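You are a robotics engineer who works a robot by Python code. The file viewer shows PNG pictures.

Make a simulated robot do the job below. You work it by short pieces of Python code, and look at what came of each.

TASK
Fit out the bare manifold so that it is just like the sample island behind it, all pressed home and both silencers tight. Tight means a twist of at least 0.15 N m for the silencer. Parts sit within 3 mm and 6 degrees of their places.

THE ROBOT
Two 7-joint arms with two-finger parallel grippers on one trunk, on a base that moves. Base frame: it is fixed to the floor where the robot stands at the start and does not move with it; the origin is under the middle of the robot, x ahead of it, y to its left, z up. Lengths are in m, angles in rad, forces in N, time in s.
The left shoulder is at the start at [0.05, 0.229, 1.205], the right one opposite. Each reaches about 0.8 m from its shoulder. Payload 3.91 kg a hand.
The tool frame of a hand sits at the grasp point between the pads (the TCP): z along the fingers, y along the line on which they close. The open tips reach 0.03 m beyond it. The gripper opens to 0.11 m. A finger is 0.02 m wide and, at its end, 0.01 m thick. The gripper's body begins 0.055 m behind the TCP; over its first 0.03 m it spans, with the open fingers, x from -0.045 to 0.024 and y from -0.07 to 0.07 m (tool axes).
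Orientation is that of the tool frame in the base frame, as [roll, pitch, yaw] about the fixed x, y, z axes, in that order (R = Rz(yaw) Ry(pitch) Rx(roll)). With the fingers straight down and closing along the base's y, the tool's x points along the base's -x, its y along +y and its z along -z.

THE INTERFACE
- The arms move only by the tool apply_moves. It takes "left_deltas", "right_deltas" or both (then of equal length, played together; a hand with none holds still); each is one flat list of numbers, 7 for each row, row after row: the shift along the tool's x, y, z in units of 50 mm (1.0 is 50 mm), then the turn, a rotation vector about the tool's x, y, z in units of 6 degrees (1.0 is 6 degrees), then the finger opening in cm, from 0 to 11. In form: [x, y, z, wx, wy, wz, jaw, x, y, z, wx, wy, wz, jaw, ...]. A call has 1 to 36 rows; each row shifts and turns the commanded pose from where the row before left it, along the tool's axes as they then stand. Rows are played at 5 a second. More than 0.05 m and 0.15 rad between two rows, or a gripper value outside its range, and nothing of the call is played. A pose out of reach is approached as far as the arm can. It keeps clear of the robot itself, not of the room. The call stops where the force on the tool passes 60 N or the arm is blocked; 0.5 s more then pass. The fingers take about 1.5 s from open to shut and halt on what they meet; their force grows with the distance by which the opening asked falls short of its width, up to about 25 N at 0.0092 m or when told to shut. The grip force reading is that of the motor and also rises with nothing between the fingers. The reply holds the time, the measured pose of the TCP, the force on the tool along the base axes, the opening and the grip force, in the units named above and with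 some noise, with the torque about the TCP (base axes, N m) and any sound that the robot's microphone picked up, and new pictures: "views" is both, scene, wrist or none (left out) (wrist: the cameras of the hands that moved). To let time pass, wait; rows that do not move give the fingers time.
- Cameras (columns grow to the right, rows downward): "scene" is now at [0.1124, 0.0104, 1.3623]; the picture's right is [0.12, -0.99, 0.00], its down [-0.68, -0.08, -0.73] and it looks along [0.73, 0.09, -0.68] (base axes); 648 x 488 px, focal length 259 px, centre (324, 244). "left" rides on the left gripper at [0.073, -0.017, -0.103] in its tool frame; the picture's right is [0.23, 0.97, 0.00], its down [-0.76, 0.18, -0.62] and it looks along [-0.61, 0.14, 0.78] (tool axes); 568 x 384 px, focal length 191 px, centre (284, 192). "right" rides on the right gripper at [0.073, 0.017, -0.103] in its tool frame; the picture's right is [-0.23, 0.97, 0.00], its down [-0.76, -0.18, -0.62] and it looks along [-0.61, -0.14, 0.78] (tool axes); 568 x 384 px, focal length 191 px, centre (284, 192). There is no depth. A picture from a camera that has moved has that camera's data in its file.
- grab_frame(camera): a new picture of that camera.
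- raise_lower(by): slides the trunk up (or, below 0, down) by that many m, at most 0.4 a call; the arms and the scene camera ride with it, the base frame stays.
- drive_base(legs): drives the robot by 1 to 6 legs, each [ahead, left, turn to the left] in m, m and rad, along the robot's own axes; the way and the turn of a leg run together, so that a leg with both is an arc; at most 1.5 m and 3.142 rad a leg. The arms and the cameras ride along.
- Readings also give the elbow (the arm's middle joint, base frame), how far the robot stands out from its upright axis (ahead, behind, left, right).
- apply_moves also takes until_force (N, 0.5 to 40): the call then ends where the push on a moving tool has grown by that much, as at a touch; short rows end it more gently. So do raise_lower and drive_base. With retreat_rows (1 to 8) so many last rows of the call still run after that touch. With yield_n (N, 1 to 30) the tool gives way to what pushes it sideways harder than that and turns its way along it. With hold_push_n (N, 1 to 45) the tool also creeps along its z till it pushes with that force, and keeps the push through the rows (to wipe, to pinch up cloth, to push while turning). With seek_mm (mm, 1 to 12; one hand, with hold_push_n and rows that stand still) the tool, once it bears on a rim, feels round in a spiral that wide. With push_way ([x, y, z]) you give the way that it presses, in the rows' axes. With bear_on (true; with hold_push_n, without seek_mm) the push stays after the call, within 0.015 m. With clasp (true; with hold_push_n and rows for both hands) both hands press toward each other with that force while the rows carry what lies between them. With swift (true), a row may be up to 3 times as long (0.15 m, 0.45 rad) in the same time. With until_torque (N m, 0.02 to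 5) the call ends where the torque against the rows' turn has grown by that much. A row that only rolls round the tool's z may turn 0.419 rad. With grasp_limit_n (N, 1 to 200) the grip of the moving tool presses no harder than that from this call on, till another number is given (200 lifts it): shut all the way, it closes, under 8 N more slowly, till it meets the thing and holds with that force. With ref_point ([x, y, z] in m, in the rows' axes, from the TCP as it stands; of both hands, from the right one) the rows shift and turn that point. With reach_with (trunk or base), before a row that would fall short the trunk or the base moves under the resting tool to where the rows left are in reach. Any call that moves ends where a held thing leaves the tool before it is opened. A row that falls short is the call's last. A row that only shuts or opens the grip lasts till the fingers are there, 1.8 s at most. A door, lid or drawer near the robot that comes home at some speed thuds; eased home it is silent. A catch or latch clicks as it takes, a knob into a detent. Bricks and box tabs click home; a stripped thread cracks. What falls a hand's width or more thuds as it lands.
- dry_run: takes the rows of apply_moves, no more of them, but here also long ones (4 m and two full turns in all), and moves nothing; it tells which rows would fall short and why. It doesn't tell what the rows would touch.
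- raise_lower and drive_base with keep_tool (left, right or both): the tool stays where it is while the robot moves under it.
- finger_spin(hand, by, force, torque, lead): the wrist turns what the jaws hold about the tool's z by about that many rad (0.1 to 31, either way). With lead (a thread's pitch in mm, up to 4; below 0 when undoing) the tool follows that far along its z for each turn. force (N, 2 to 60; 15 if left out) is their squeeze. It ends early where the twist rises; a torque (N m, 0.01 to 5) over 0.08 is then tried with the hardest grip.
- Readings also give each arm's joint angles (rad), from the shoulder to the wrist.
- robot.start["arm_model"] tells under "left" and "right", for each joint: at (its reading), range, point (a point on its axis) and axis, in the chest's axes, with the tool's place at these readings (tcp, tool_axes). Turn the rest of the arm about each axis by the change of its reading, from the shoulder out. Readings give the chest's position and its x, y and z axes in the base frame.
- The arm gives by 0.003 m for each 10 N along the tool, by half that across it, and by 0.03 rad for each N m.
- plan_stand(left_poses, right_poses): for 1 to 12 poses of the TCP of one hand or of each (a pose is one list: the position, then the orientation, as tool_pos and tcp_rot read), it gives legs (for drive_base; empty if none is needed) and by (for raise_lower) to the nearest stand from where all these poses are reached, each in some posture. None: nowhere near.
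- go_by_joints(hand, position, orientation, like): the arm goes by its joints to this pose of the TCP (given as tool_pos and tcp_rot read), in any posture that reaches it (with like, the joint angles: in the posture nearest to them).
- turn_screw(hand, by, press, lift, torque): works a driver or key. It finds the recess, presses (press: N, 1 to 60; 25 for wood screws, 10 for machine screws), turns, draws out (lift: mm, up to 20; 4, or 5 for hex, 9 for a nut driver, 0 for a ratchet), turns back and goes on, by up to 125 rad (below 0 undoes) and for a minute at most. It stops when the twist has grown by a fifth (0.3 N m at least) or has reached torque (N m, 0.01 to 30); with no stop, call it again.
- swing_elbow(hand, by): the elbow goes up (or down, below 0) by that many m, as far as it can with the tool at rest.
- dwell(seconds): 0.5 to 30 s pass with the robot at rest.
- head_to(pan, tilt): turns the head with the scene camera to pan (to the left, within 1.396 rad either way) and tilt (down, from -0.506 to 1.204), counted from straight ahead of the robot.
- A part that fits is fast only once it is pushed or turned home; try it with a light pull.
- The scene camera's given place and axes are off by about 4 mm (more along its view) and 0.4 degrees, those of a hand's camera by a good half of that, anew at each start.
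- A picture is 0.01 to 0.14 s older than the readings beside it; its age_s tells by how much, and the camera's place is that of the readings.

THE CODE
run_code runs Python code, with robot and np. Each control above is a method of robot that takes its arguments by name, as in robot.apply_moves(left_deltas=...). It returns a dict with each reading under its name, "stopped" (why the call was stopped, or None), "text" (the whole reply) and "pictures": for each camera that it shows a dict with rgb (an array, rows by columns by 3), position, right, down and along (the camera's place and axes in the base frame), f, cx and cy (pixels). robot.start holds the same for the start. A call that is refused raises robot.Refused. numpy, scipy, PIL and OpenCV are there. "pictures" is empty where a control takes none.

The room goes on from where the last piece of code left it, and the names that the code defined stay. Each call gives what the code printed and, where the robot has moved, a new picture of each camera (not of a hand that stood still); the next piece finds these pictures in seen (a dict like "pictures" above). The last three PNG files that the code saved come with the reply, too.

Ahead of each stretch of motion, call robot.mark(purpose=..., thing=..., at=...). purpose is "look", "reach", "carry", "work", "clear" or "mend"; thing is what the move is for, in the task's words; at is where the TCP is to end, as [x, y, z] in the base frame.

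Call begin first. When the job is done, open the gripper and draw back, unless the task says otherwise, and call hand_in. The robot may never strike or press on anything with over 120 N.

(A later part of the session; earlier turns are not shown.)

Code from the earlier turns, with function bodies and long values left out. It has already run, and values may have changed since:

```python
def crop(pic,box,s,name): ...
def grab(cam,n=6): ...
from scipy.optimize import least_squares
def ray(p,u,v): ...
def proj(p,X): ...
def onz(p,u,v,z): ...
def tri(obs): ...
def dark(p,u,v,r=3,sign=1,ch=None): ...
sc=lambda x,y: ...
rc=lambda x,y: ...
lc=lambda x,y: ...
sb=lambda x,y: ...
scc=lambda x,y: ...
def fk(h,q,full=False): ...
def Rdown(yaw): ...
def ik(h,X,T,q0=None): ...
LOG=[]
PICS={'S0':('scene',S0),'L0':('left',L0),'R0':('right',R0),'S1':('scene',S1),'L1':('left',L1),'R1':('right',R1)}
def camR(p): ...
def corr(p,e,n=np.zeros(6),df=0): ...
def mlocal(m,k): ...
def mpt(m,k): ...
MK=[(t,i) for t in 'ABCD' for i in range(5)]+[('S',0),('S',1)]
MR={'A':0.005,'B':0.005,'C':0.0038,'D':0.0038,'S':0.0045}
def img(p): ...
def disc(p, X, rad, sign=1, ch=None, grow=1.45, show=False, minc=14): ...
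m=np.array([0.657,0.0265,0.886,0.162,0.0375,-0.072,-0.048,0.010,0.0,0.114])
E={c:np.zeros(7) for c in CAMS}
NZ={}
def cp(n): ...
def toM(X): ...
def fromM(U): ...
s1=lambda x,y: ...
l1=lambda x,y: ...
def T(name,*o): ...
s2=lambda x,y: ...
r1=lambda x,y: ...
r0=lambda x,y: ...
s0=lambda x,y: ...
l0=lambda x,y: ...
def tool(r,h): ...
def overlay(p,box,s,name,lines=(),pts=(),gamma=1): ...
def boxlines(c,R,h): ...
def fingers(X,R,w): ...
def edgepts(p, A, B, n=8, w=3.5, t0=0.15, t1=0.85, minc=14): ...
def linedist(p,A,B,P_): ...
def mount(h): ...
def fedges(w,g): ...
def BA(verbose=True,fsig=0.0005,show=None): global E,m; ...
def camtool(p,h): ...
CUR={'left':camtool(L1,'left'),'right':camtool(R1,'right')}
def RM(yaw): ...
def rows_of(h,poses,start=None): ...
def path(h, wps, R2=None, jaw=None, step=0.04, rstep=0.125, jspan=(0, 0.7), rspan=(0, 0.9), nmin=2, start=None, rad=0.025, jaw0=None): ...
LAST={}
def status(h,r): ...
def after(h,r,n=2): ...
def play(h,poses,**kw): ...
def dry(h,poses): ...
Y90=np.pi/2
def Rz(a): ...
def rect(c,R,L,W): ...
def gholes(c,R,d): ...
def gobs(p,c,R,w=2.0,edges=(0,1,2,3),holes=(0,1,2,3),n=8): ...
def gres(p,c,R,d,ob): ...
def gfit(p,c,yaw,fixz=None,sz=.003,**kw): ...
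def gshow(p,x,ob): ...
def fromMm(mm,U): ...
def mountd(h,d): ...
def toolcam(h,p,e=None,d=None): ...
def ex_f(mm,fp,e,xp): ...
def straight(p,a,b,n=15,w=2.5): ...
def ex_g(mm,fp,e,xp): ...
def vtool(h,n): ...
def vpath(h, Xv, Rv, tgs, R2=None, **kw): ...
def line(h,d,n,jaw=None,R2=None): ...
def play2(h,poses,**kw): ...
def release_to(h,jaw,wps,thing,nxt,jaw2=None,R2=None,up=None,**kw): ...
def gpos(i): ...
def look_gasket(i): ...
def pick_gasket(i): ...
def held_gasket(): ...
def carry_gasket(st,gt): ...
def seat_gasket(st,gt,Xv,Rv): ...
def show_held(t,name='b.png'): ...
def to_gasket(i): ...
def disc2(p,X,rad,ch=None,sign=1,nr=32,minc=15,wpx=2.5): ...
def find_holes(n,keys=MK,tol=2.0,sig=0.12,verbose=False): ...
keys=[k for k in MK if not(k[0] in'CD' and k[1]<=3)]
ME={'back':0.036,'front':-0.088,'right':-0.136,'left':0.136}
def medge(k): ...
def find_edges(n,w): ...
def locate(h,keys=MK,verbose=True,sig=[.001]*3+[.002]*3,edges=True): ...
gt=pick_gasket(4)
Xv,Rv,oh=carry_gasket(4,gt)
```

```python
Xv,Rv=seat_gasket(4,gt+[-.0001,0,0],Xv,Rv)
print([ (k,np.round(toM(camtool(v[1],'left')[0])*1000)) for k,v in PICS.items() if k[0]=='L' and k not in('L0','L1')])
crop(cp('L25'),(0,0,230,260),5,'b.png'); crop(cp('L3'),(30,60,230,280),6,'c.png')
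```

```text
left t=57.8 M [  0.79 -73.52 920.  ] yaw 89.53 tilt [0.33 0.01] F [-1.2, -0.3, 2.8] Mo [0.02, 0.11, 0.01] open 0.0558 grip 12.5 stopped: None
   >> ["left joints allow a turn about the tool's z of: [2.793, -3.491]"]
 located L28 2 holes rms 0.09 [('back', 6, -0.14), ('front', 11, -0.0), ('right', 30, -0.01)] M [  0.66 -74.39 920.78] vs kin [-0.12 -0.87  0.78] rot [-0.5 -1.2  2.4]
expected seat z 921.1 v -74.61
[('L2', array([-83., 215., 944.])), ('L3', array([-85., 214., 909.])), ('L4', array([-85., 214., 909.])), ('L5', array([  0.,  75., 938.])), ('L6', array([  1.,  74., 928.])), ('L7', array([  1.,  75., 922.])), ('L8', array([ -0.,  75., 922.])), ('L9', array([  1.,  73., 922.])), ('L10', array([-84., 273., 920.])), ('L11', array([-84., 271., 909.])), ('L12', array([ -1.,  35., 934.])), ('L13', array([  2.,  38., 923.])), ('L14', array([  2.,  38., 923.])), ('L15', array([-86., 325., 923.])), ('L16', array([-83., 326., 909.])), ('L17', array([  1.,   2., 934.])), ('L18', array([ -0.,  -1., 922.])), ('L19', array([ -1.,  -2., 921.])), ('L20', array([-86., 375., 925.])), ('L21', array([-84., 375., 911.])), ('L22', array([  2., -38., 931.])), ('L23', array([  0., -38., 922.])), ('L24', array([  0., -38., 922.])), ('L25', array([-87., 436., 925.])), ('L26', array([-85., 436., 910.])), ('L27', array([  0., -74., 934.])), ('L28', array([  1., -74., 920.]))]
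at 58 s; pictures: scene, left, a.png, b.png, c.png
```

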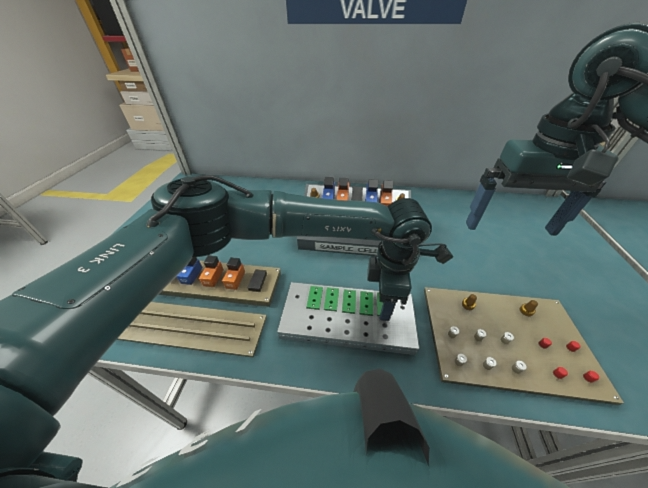

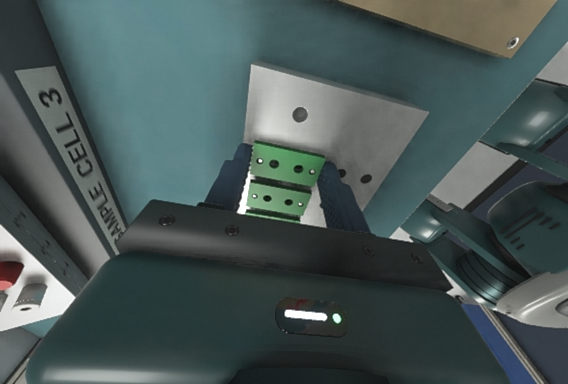

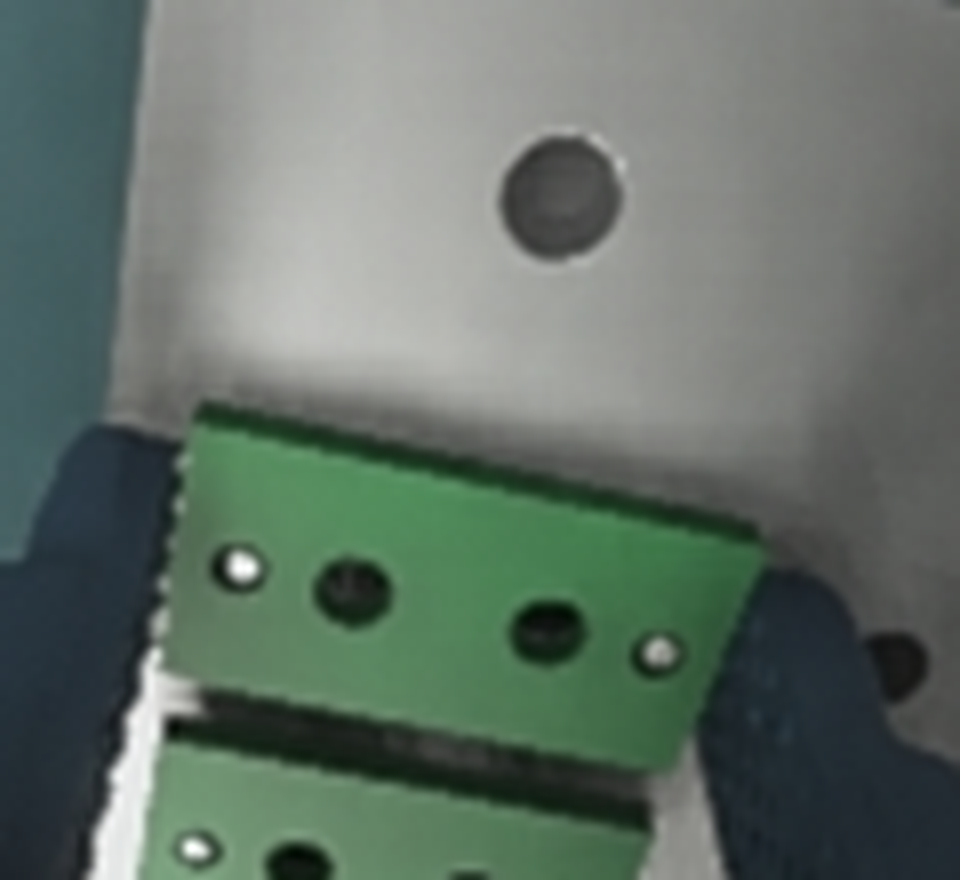

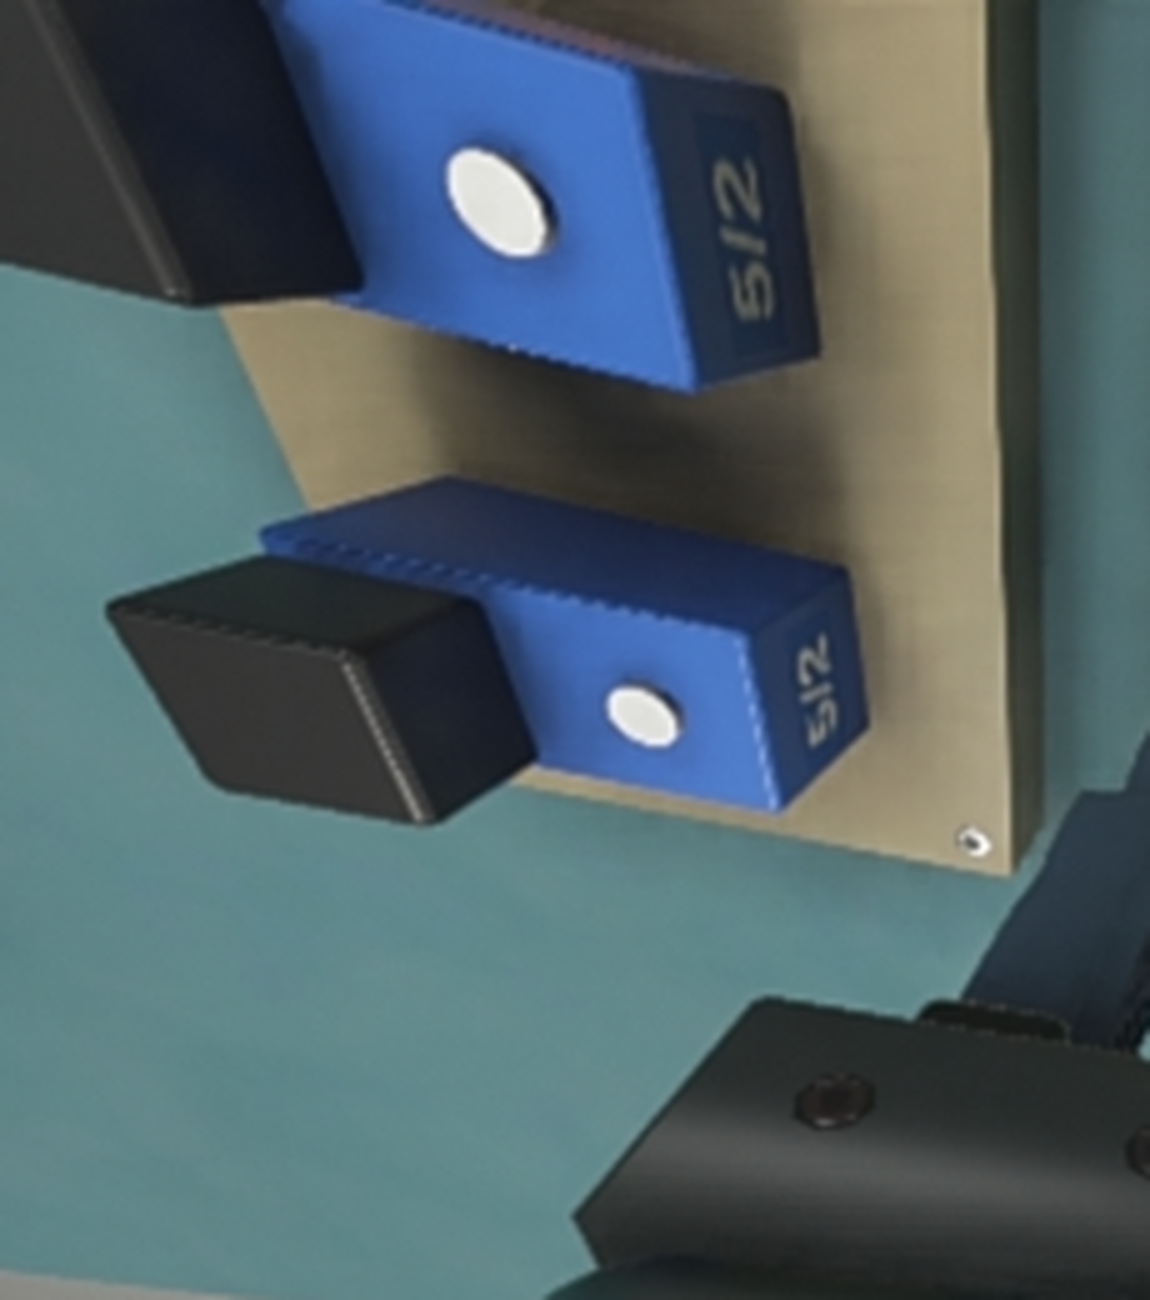

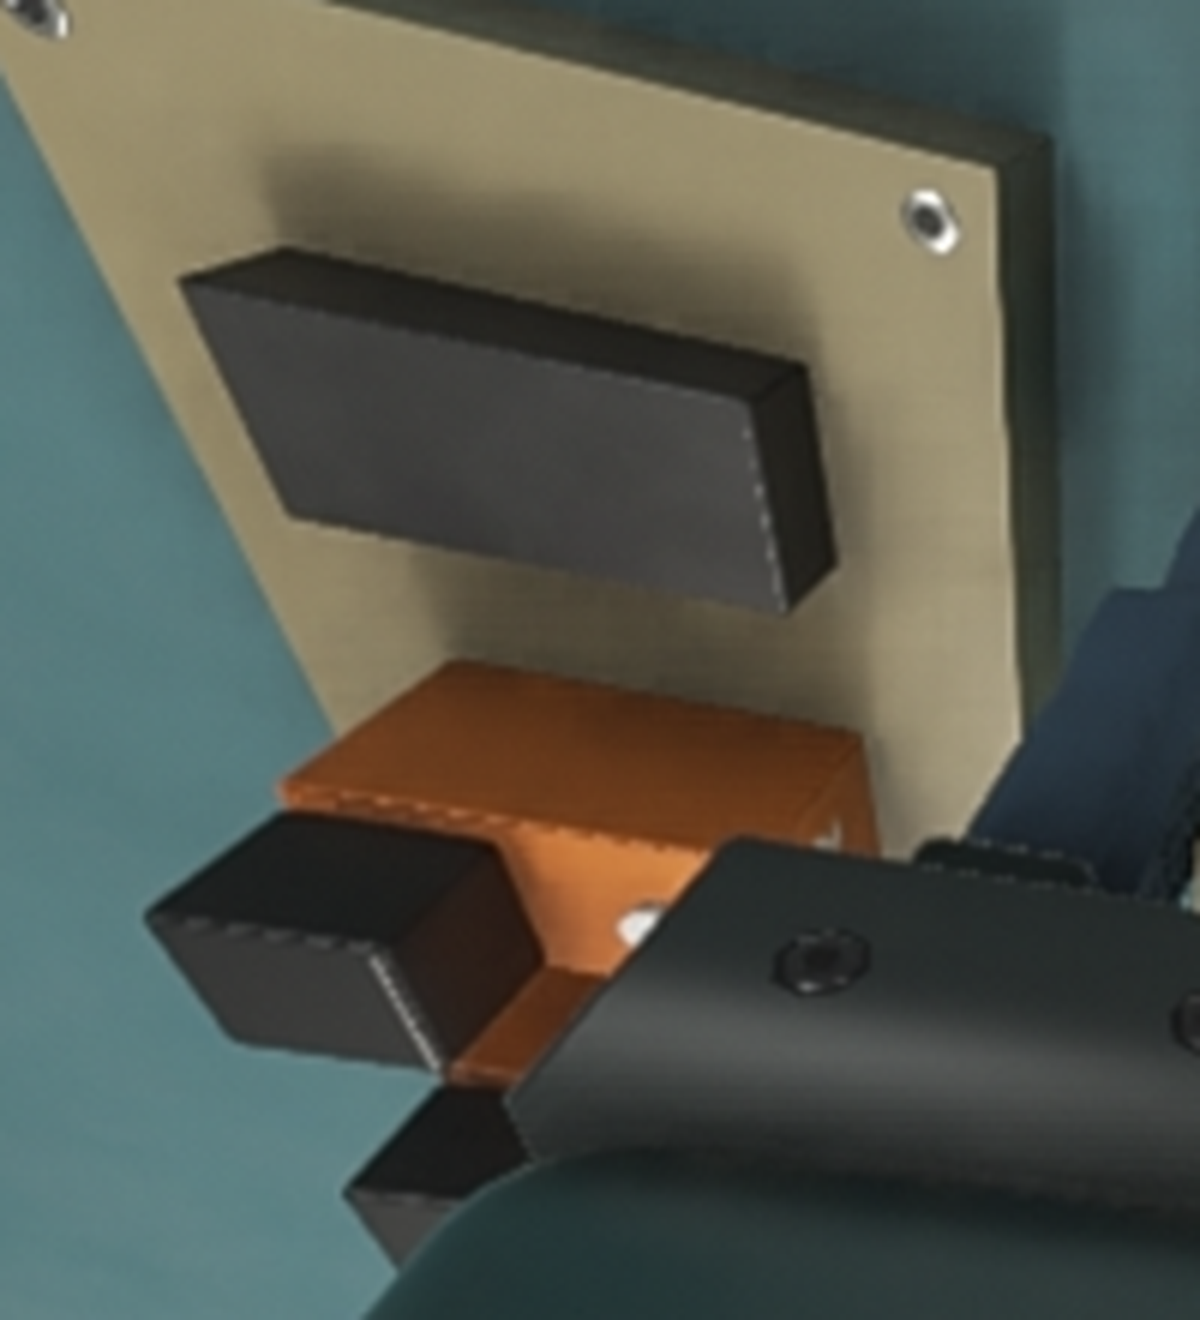

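```python
SG8=np.array([[-1,-1,-1],[1,-1,-1],[1,1,-1],[-1,1,-1],[-1,-1,1],[1,-1,1],[1,1,1],[-1,1,1]])
BE=[(0,1),(1,2),(2,3),(3,0),(4,5),(5,6),(6,7),(7,4),(0,4),(1,5),(2,6),(3,7)]
def boxV(c,R,lo,hi): 
    lo,hi=np.array(lo),np.array(hi); return c+((lo+hi)/2+SG8*(hi-lo)/2)@R.T
def visedges(p,c,R,lo,hi):
    q=R.T@(p['position']-c); out=[]
    for k,(a,b) in enumerate(BE):
        fr=[(q[ax]>hi[ax] if SG8[a][ax]>0 else q[ax]<lo[ax]) for ax in range(3) if SG8[a][ax]==SG8[b][ax]]
        if any(fr): out.append((k,not all(fr)))
    return out
def hit(o,X,c,R,lo,hi,eps=.0006):
    a=R.T@(o-c); d=R.T@(X-o); d[abs(d)<1e-9]=1e-9; t0=(np.array(lo)+eps-a)/d; t1=(np.array(hi)-eps-a)/d
    tn,tf=np.minimum(t0,t1).max(),np.maximum(t0,t1).min(); return tn<tf and tn<.995 and tf>0
def inbody(p,uv,h):
    # pixels covered by the gripper's own body
    u,v=uv if h=='left' else (568-uv[0]-5,uv[1]-2)
    return (v>198+(u-150)*.143-3 and u>143) or (u<=143 and v>205+(143-u)*1.25-3 and u>25)
# valve frame: origin at the middle of the body's underside; dims: L,W,H,coil u0,u1,half w,top,button u,button z
VD=np.array([.056,.028,.032,.002,.026,.011,.053,-.014,.033]); BD=np.array([.056,.028,.012])
def parts(kind,d):
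    b=[([-d[0]/2,-d[1]/2,0],[d[0]/2,d[1]/2,d[2]])]
    if kind=='v': b.append(([d[3],-d[5],d[2]],[d[4],d[5],d[6]]))
    return b
def bobs(n,kind,c,R,d,w,occ=(),npt=7):
    p=cp(n); h=PICS[n][0]; out=[]; ps_=parts(kind,d); allb=[(c,R,*b) for b in ps_]+list(occ)
    if h!='scene':
        X,T_=vtool(h,n); op=PICS[n][1].get('open',.11)
        allb+=[(X,T_,[-.012,op/2-.0015,-.06],[.012,op/2+.016,.032]),(X,T_,[-.012,-op/2-.016,-.06],[.012,-op/2+.0015,.032])]
    for j,(lo,hi) in enumerate(ps_):
        V=boxV(c,R,lo,hi)
        for k,sil in visedges(p,c,R,lo,hi):
            A,B=V[BE[k][0]],V[BE[k][1]]; pts=[]
            if min((A-p['position'])@p['along'],(B-p['position'])@p['along'])<.015: continue
            for f in np.linspace(.15,.85,npt):
                X=A+(B-A)*f
                if any(hit(p['position'],X,*b) for b in allb) or (h!='scene' and inbody(p,proj(p,X),h)): continue
                pts+=list(edgepts(p,A,B,n=1,w=w,t0=f,t1=f))
            if pts: out.append((j,k,sil,np.array(pts)))
    bt=None
    if kind=='v':
        X=c+R@[d[7],0,d[8]]
        if (X-p['position'])@p['along']>.02 and not any(hit(p['position'],X,*b) for b in allb):
            o=disc2(p,X,.004,sign=-1,wpx=w,minc=25)
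            if o: bt=o[0]
    return out,bt
def bres(p,kind,c,R,d,ob,rep=False):
    Vs=[boxV(c,R,*b) for b in parts(kind,d)]; r=[]
    for j,k,sil,P_ in ob[0]:
        e=linedist(p,Vs[j][BE[k][0]],Vs[j][BE[k][1]],P_); r.append(e/(.4 if sil else .7))
        if rep: print('(%d,%d%s %.2f)'%(j,k,'s' if sil else '',np.median(e)),end=' ')
    if ob[1] is not None:
        e=proj(p,c+R@[d[7],0,d[8]])-ob[1]; r.append(e/.15)
        if rep: print('btn',np.round(e,2),end='')
    if rep: print()
    r=np.concatenate(r) if r else np.zeros(1); return r/(1+(r/1.5)**2)**.4
def bshow(n,kind,c,R,d,name,box=None,s=7,extra=()):
    p=cp(n); L=[]
    for b in parts(kind,d):
        V=boxV(c,R,*b); L+=[V[list(BE[k])] for k,_ in visedges(p,c,R,*b)]
    if box is None:
        uv=proj(p,np.concatenate(L)); box=tuple(int(a) for a in np.r_[uv.min(0)-25,uv.max(0)+25])
    overlay(p,box,s,name,L+list(extra),[c+R@[d[7],0,d[8]]] if kind=='v' else [],gamma=.8)
# the pictures at the gasket tray are tied to the gaskets seen in them
for n_,i in(('L2',0),('L3',0),('L10',1),('L15',2),('L20',3),('L25',4)):
    NZ[n_]=np.zeros(6); x,ob=gfit(cp(n_),gpos(i),m[3],sz=.001); NZ[n_]=np.r_[gpos(i)-x[:3],0,0,0]; print(n_,np.round(NZ[n_][:3]*1000,2))
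VV=[.215,.270,.325,.380,.435]; vz=.878
bshow('L25','v',fromM([.035,VV[4],vz]),Rz(m[3]),VD,'a.png'); bshow('L3','b',fromM([.035,VV[0],vz]),Rz(m[3]),BD,'b.png'); bshow('L15','v',fromM([.035,VV[2],vz]),Rz(m[3]),VD,'c.png')
```

```text
L2 [ 0.26 -0.36  0.55]
L3 [-0.16 -0.13 -0.01]
L10 [-0.21 -1.6  -0.42]
L15 [ 0.16 -0.69 -1.4 ]
L20 [ 0.13 -1.38 -0.69]
L25 [ 0.04 -1.21 -0.83]
at 58 s; pictures: a.png, b.png, c.png
```

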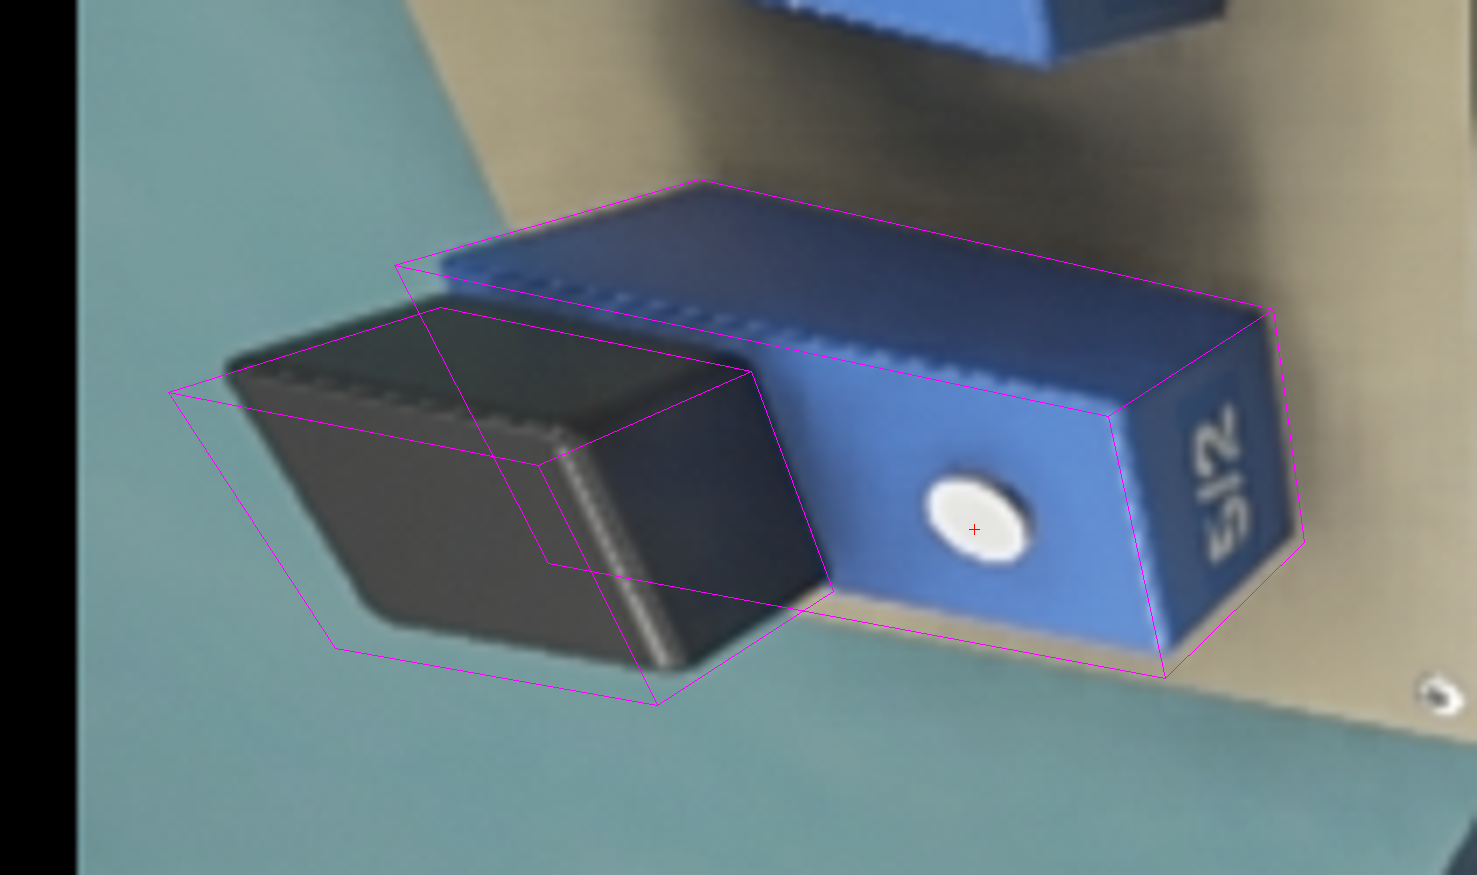

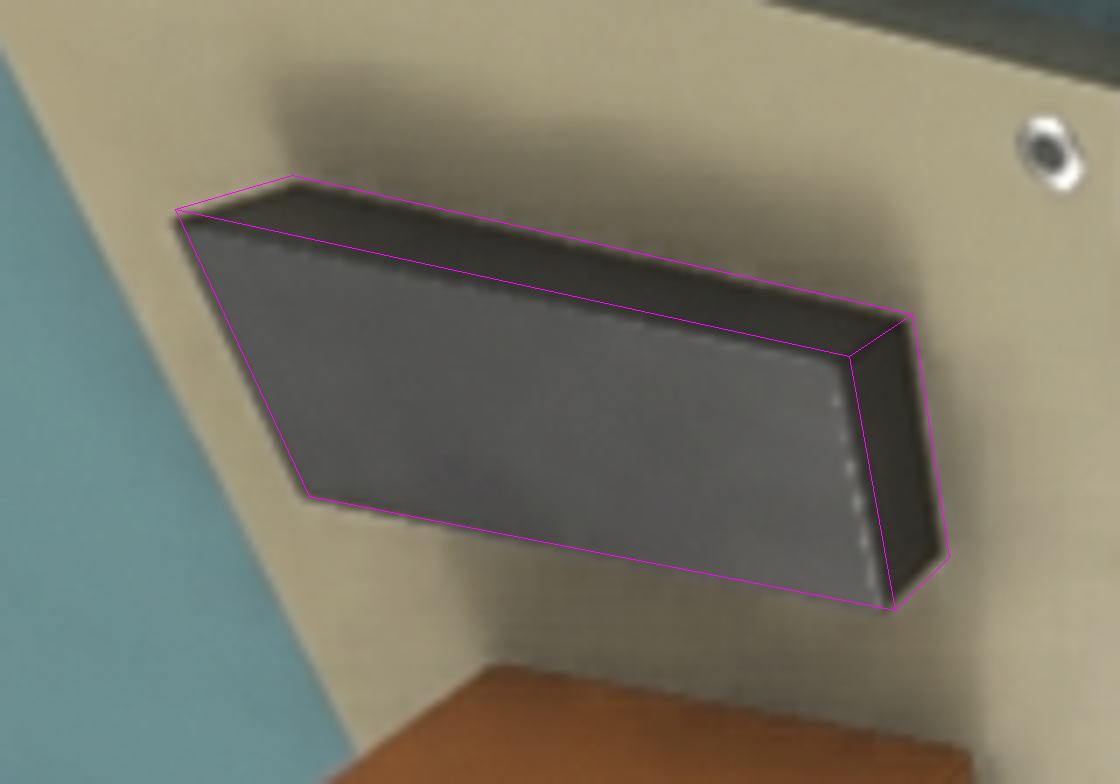

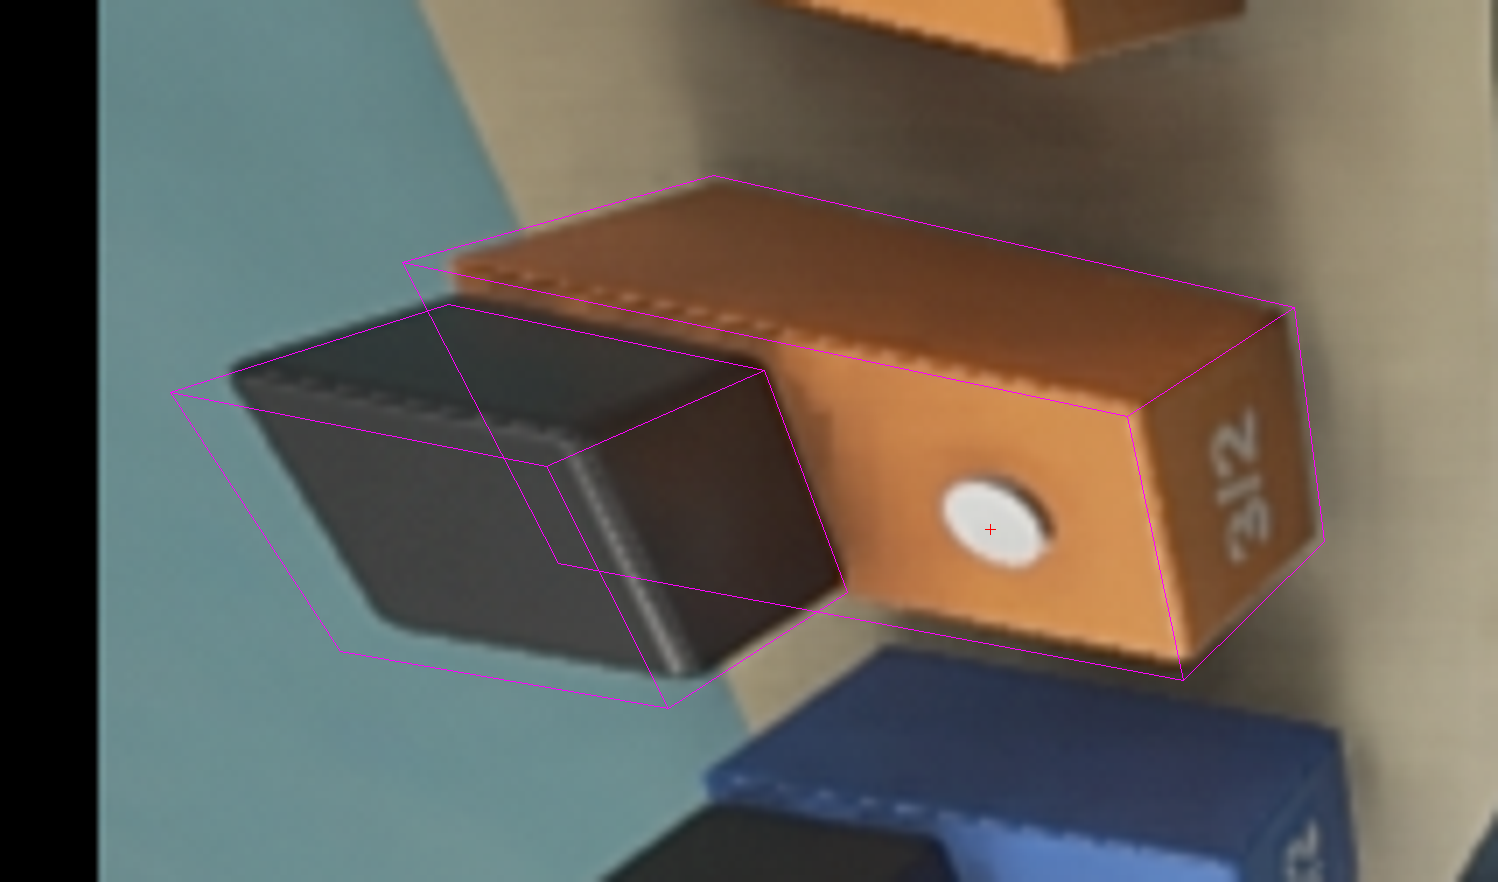

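```python
VD=np.array([.055,.027,.030,.002,.026,.011,.050,-.014,.032]); BD=np.array([.055,.027,.012])
VP=np.array([[.035,v,0] for v in VV]); vz=.8785; KIND='bvvvv'
views={0:['L2','L3','L10','L1','S1'],1:['L2','L10','L15','L1','S1'],2:['L10','L15','L20','S1'],3:['L15','L20','L25','L1','S1'],4:['L25','L1','S1']}
PICS['L1'][1]['open']=.11
def vpose(i,VP_=None,z=None):
    P_=VP if VP_ is None else VP_; return fromM([P_[i][0],P_[i][1],vz if z is None else z]),Rz(m[3]+P_[i][2])
def occl(i,gone=()): return [(*vpose(j),*b) for j in range(5) if j!=i and j not in gone for b in parts(KIND[j],VD if j else BD)]
for w in(4,2.5,1.5,1.3):
    VO=[(n_,i,bobs(n_,KIND[i],*vpose(i),VD if i else BD,w if n_ not in('L1','S1') else min(w,1.6),occl(i))) for i in views for n_ in views[i]]
    cams={n_:cp(n_) for n_,_,_ in VO}
    def f(x):
        vd,bd,vp,z=x[:9],x[9:12],x[12:27].reshape(5,3),x[27]
        return np.concatenate([bres(cams[n_],KIND[i],*vpose(i,vp,z),vd if i else bd,ob) for n_,i,ob in VO]+[vp[:,2]/.01])
    s=least_squares(f,np.r_[VD,BD,VP.ravel(),vz],x_scale=.001,max_nfev=20); x=s.x; VD,BD,VP,vz=x[:9],x[9:12],x[12:27].reshape(5,3),x[27]
print(VD*1000,BD*1000,vz);print(VP*1000)
for n_,i,ob in VO:
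    if n_ not in('L1','S1'): print(n_,i,end=': '); bres(cams[n_],KIND[i],*vpose(i),VD if i else BD,ob,True)
bshow('L25','v',*vpose(4),VD,'a.png'); bshow('L3','b',*vpose(0),BD,'b.png'); bshow('L2','v',*vpose(1),VD,'c.png')
```

```text
[ 55.1672  27.0421  29.6347   3.0679  26.703   11.2674  48.2966 -14.1782  32.2105] [55.1666 27.1989 13.0856] 0.8784147389976489
[[ 34.9329 214.8306   4.8878]
 [ 35.0952 269.8902   3.3297]
 [ 35.1486 324.995    1.2206]
 [ 35.0397 379.8974  11.8166]
 [ 35.0812 434.5645   6.8381]]
L2 0: (0,0s -0.08) (0,3s -0.14) (0,4 -0.06) (0,5s 0.13) (0,6s 0.10) (0,7 0.07) (0,8 1.43) (0,9s -0.02) (0,11s 0.15) 
L3 0: (0,0s -0.12) (0,3s 0.02) (0,4 -0.26) (0,5s -0.09) (0,6s 0.02) (0,7 0.45) (0,8 1.01) (0,9s -0.15) (0,11s 0.04) 
L10 0: (0,0s 1.10) (0,3s 0.13) (0,5s 0.02) (0,6s -0.17) (0,7 -0.06) (0,8 0.10) (0,11s -0.09) 
L2 1: (0,0s 0.10) (0,3s -0.11) (0,4 0.66) (0,7 0.46) (0,9s -0.21) (0,11s 0.09) (1,0s -0.25) (1,3s -0.08) (1,4 0.40) (1,5s 0.01) (1,6s 0.06) (1,7 0.85) (1,9s -0.50) (1,11s 0.26) btn [0.22 0.1 ]
L10 1: (0,0s 0.24) (0,3s -0.02) (0,4 0.71) (0,6s -0.36) (0,7 0.68) (0,8 0.70) (0,9s 0.26) (0,11s -0.06) (1,0s 0.07) (1,3s -0.18) (1,4 0.06) (1,5s 0.12) (1,6s -0.01) (1,7 0.56) (1,9s 0.18) (1,11s 0.18) btn [0.15 0.35]
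L15 1: (0,0s 0.01) (0,3s 0.08) (0,6s 0.33) (0,8 -0.12) (0,11s 0.63) (1,3s 0.14) (1,6s 0.51) (1,7 -0.29) (1,11s -0.71) btn [-0.56 -0.46]
L10 2: (0,0s -0.00) (0,3s -0.15) (0,4 1.04) (0,6s -0.62) (0,9s 0.12) (1,0s -0.08) (1,3s -0.26) (1,4 0.97) (1,5s 0.27) (1,6s 0.07) (1,7 0.31) (1,9s -0.02) (1,11s 0.70) btn [0.1  0.42]
L15 2: (0,0s 0.11) (0,3s 0.02) (0,4 0.82) (0,6s -0.36) (0,7 0.72) (0,9s -0.01) (0,11s 0.43) (1,0s 0.07) (1,3s -0.04) (1,4 0.05) (1,5s -0.13) (1,6s 0.06) (1,7 0.73) (1,9s -0.02) (1,11s 0.03) btn [0.   0.38]
L20 2: (0,0s 0.09) (0,3s 0.09) (0,4 -0.41) (0,6s 0.31) (0,7 1.13) (0,8 -0.20) (0,11s 0.26) (1,0s 0.81) (1,3s 0.06) (1,6s 0.65) (1,7 -0.09) (1,8 1.12) (1,11s -0.81) btn [-0.47 -0.45]
L15 3: (0,0s 0.05) (0,3s -0.38) (0,4 0.88) (0,6s -0.62) (0,9s 0.10) (0,11s 0.51) (1,0s -0.07) (1,3s -0.26) (1,4 0.94) (1,5s 0.26) (1,6s -0.03) (1,7 0.45) (1,9s 0.02) (1,11s 0.82) btn [-0.08 -0.03]
L20 3: (0,0s 0.02) (0,3s -0.20) (0,4 0.34) (0,6s -0.14) (0,7 0.53) (0,9s -0.12) (0,11s 0.36) (1,0s -0.18) (1,3s -0.00) (1,4 0.04) (1,5s 0.02) (1,6s 0.15) (1,7 0.78) (1,8 1.07) (1,9s -0.22) (1,11s -0.11) btn [ 0.   -0.08]
L25 3: (0,0s 0.46) (0,3s 0.20) (0,4 -0.69) (0,6s -0.40) (0,8 -0.18) (0,11s 0.33) (1,3s 0.50) (1,6s -0.51) (1,7 0.10) (1,11s 0.24) btn [-0.72 -0.09]
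L25 4: (0,0s -0.01) (0,3s -0.18) (0,4 0.52) (0,6s -0.43) (0,7 0.68) (0,9s -0.02) (0,11s 0.36) (1,0s 0.00) (1,3s -0.06) (1,4 -0.02) (1,5s 0.04) (1,6s -0.04) (1,7 1.12) (1,9s 0.08) (1,11s 0.05) btn [-0.04  0.08]
at 58 s; pictures: a.png, b.png, c.png
```

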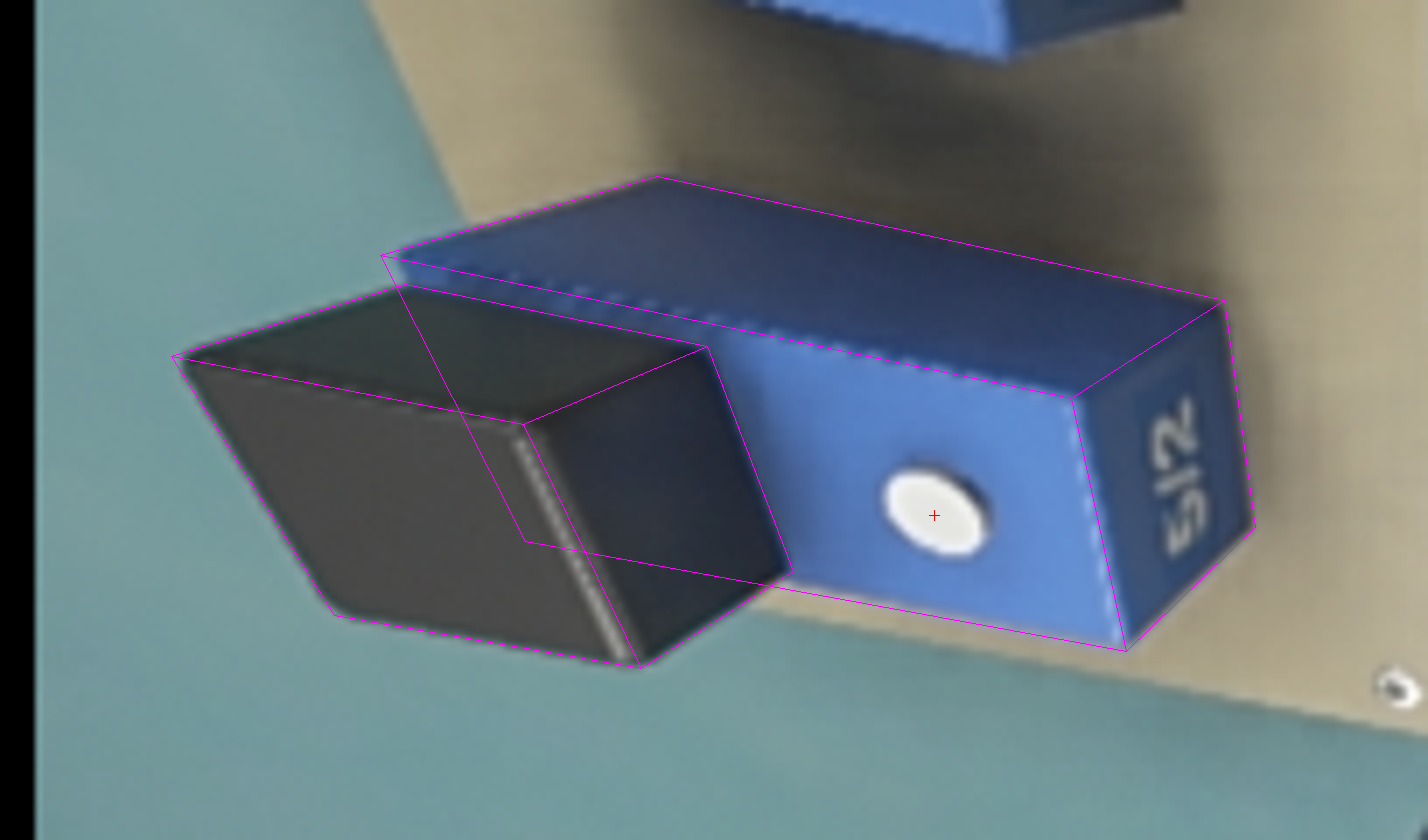

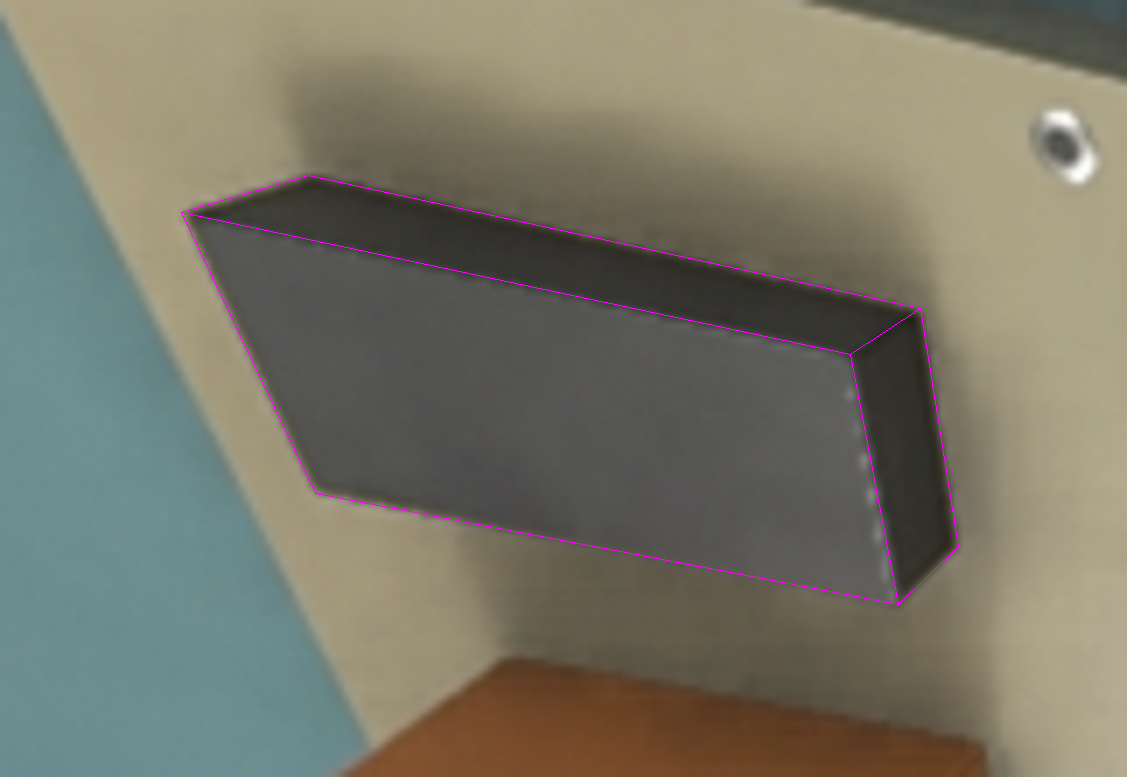

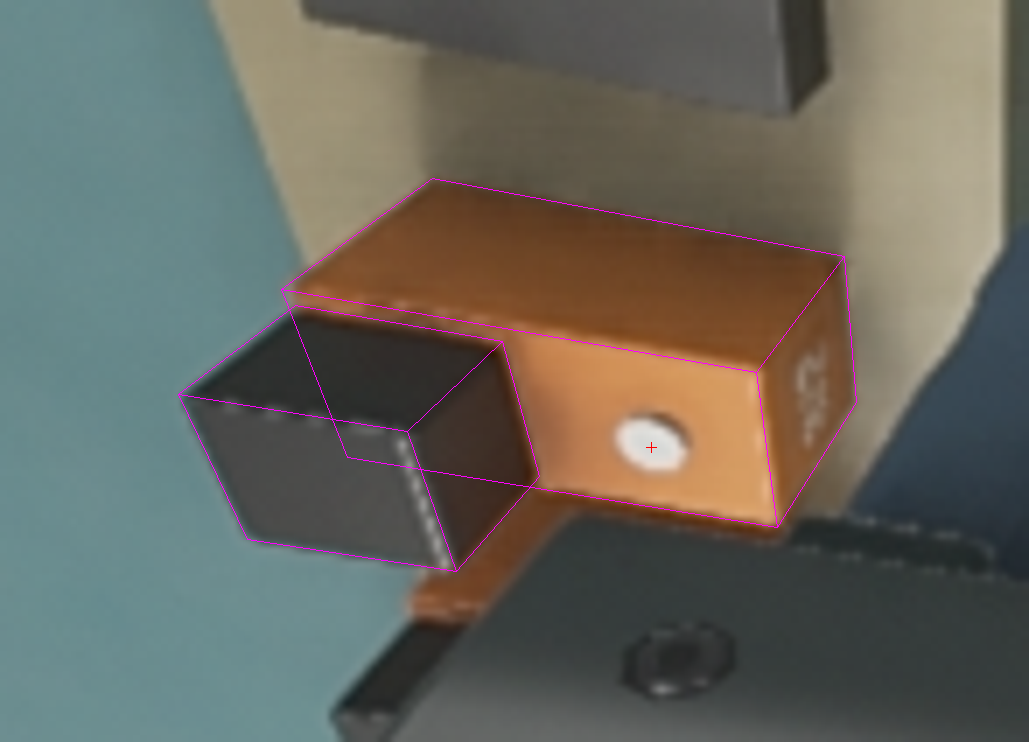

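```python
GONE=[]
def bfit(n,kind,c,yaw,sz=.002,occ=(),ws=(4,2,1.3),rep=True):
    d=VD if kind=='v' else BD; x=np.r_[c,yaw]; x0=x.copy(); p=cp(n)
    for w in ws:
        ob=bobs(n,kind,x[:3],Rz(x[3]),d,w,occ)
        x=least_squares(lambda x:np.r_[bres(p,kind,x[:3],Rz(x[3]),d,ob),(x-x0)/[.005,.005,sz,.02]],x,x_scale=.001).x
    if rep: print('  M',np.round(toM(x[:3])*1000,2),'yaw %.2f'%np.degrees(x[3]-m[3]),end=' '); bres(p,kind,x[:3],Rz(x[3]),d,ob,True)
    return x
def to_valve(i,thing,nxt,zc=.985,jaw=.067):
    u0=toM(CUR['left'][0]); g=toM(vpose(i)[0])
    n,r=release_to('left',jaw,[fromM([u0[0],u0[1],zc]),fromM([g[0],g[1],zc]),fromM([g[0],g[1],vz+.046])],thing,nxt,R2=RM(Y90),jaw2=.072,rad=.035)
    print('aim',np.round(g*1000,1),(vz+.046)*1000); return n
n_=to_valve(3,'gasket','blue 5/2 valve')
crop(cp(n_),(230,90,350,200),7,'a.png')
x=bfit(LAST['left'],'v',vpose(3)[0],m[3],occ=occl(3))
bshow(LAST['left'],'v',x[:3],Rz(x[3]),VD,'b.png',s=8)
```

```text
left t=58.4 M [  0.69 -72.31 919.23] yaw 89.54 tilt [0.14 0.11] F [-0.3, 0.4, 1.4] Mo [0.02, -0.08, 0.0] open 0.0668 grip 0.1 stopped: None
   >> ["left joints allow a turn about the tool's z of: [2.793, -3.491]"]
left t=62.7 M [ 33.96 380.47 925.28] yaw 90.00 tilt [-0.07 -0.26] F [-0.2, 0.0, 0.5] Mo [0.03, 0.0, 0.0] open 0.0718 grip 0.1 stopped: None
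   >> ["left joints allow a turn about the tool's z of: [1.92, -4.014]"]
aim [ 35.  379.9 878.4] 924.4147389976489
  M [ 36.02 381.89 879.55] yaw 0.17 (0,0s 0.31) (0,4 0.08) (0,5s -0.11) (0,6s -0.40) (0,7s -0.07) (0,8s 0.07) (0,9s -0.29) (1,0s -0.19) (1,5s 0.42) (1,6s 0.27) (1,7s -0.66) (1,8s -0.90) (1,9s -0.25) btn [-0.01  0.3 ]
at 63 s; pictures: scene, left, a.png, b.png
```

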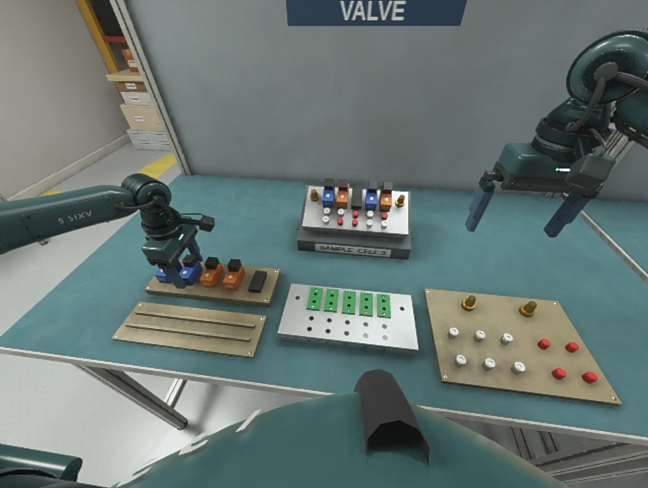

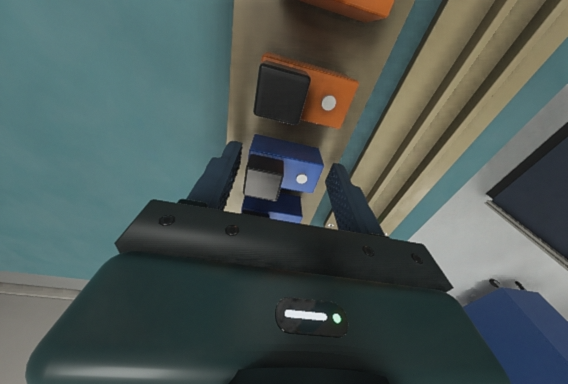

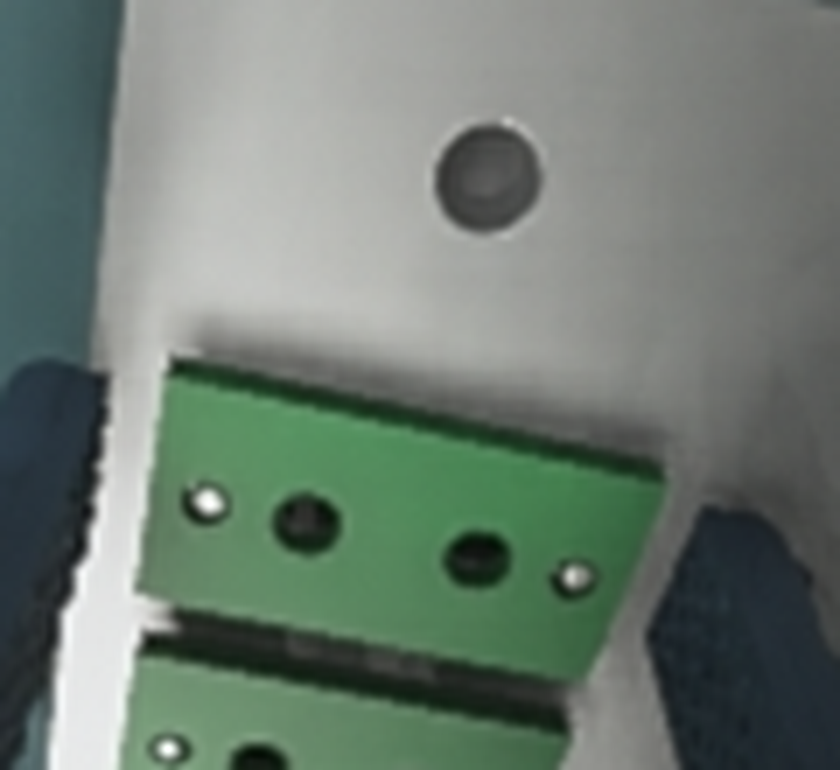

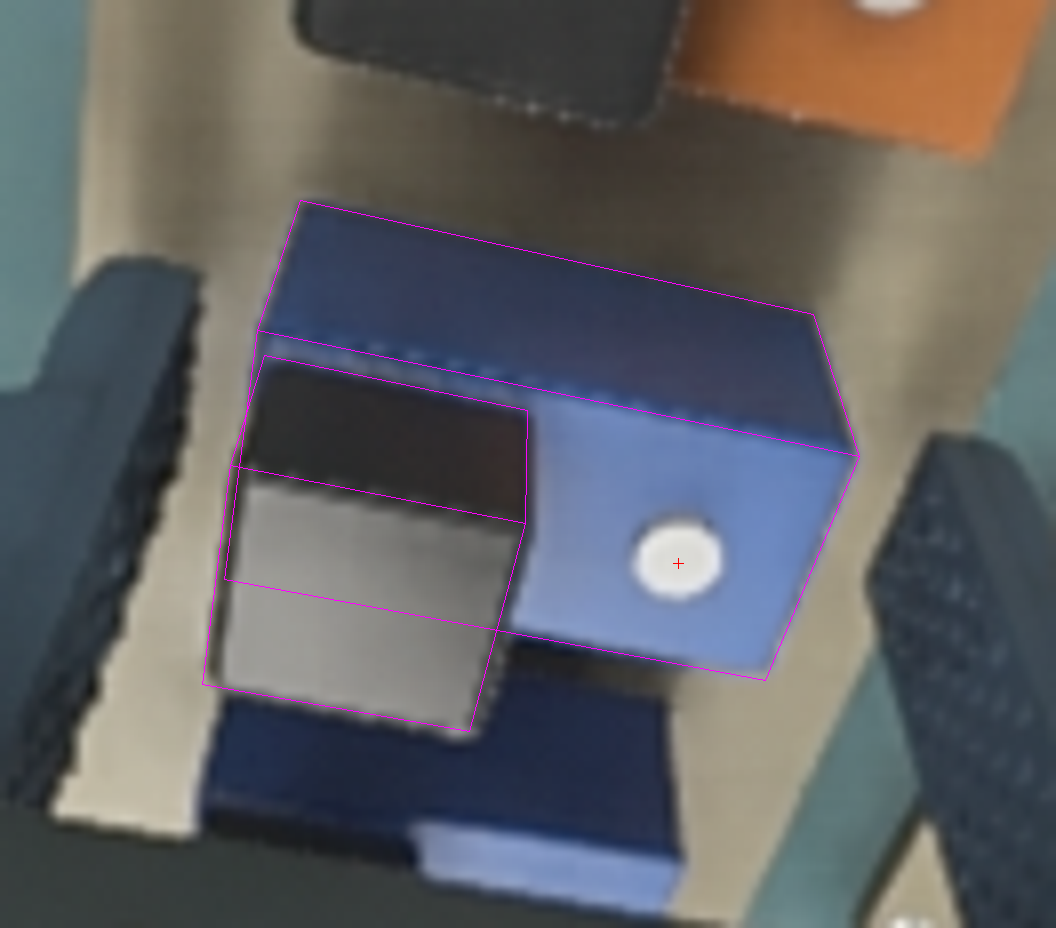

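```python
def pick_valve(x,thing,dz=.036):
    tg=x[:3]+[0,0,dz]; ps=path('left',[tg],RM(Y90),step=.008,jaw=.064); ps.append((ps[-1][0],ps[-1][1],0.0))
    robot.mark(purpose='reach',thing=thing,at=list(map(float,tg)))
    return play('left',ps,grasp_limit_n=200)
def held_valve(kind,t0,occ=(),sz=.002,name='b.png'):
    X,R=vtool('left',LAST['left']); x=bfit(LAST['left'],kind,X+R@t0,m[3],occ=occ,sz=sz,ws=(2.5,1.5,1.3)); t=R.T@(x[:3]-X); print('in tool',t*1000)
    bshow(LAST['left'],kind,x[:3],Rz(x[3]),VD if kind=='v' else BD,name,s=8); return t
r=pick_valve(x,'blue 5/2 valve')
vt=held_valve('v',np.array([0,0,.036]),occl(3))
```

```text
left t=64.2 M [ 35.04 380.78 915.  ] yaw 90.49 tilt [0.15 0.25] F [-0.3, 0.3, -0.2] Mo [-0.02, -0.04, -0.04] open 0.0555 grip 24.5 stopped: None
   >> ["left joints allow a turn about the tool's z of: [1.92, -4.014]"]
  M [ 34.46 380.52 879.38] yaw 0.69 (0,0s 0.10) (0,4 -0.22) (0,6s -0.52) (0,8s 0.33) (0,9s 0.32) (1,0s -0.04) (1,4 -1.00) (1,6s 0.00) (1,7s 0.46) (1,8s -0.05) (1,9s -0.98) btn [1.14 0.57]
in tool [ 0.4232  0.5184 35.622 ]
at 64 s; pictures: scene, left, b.png
```

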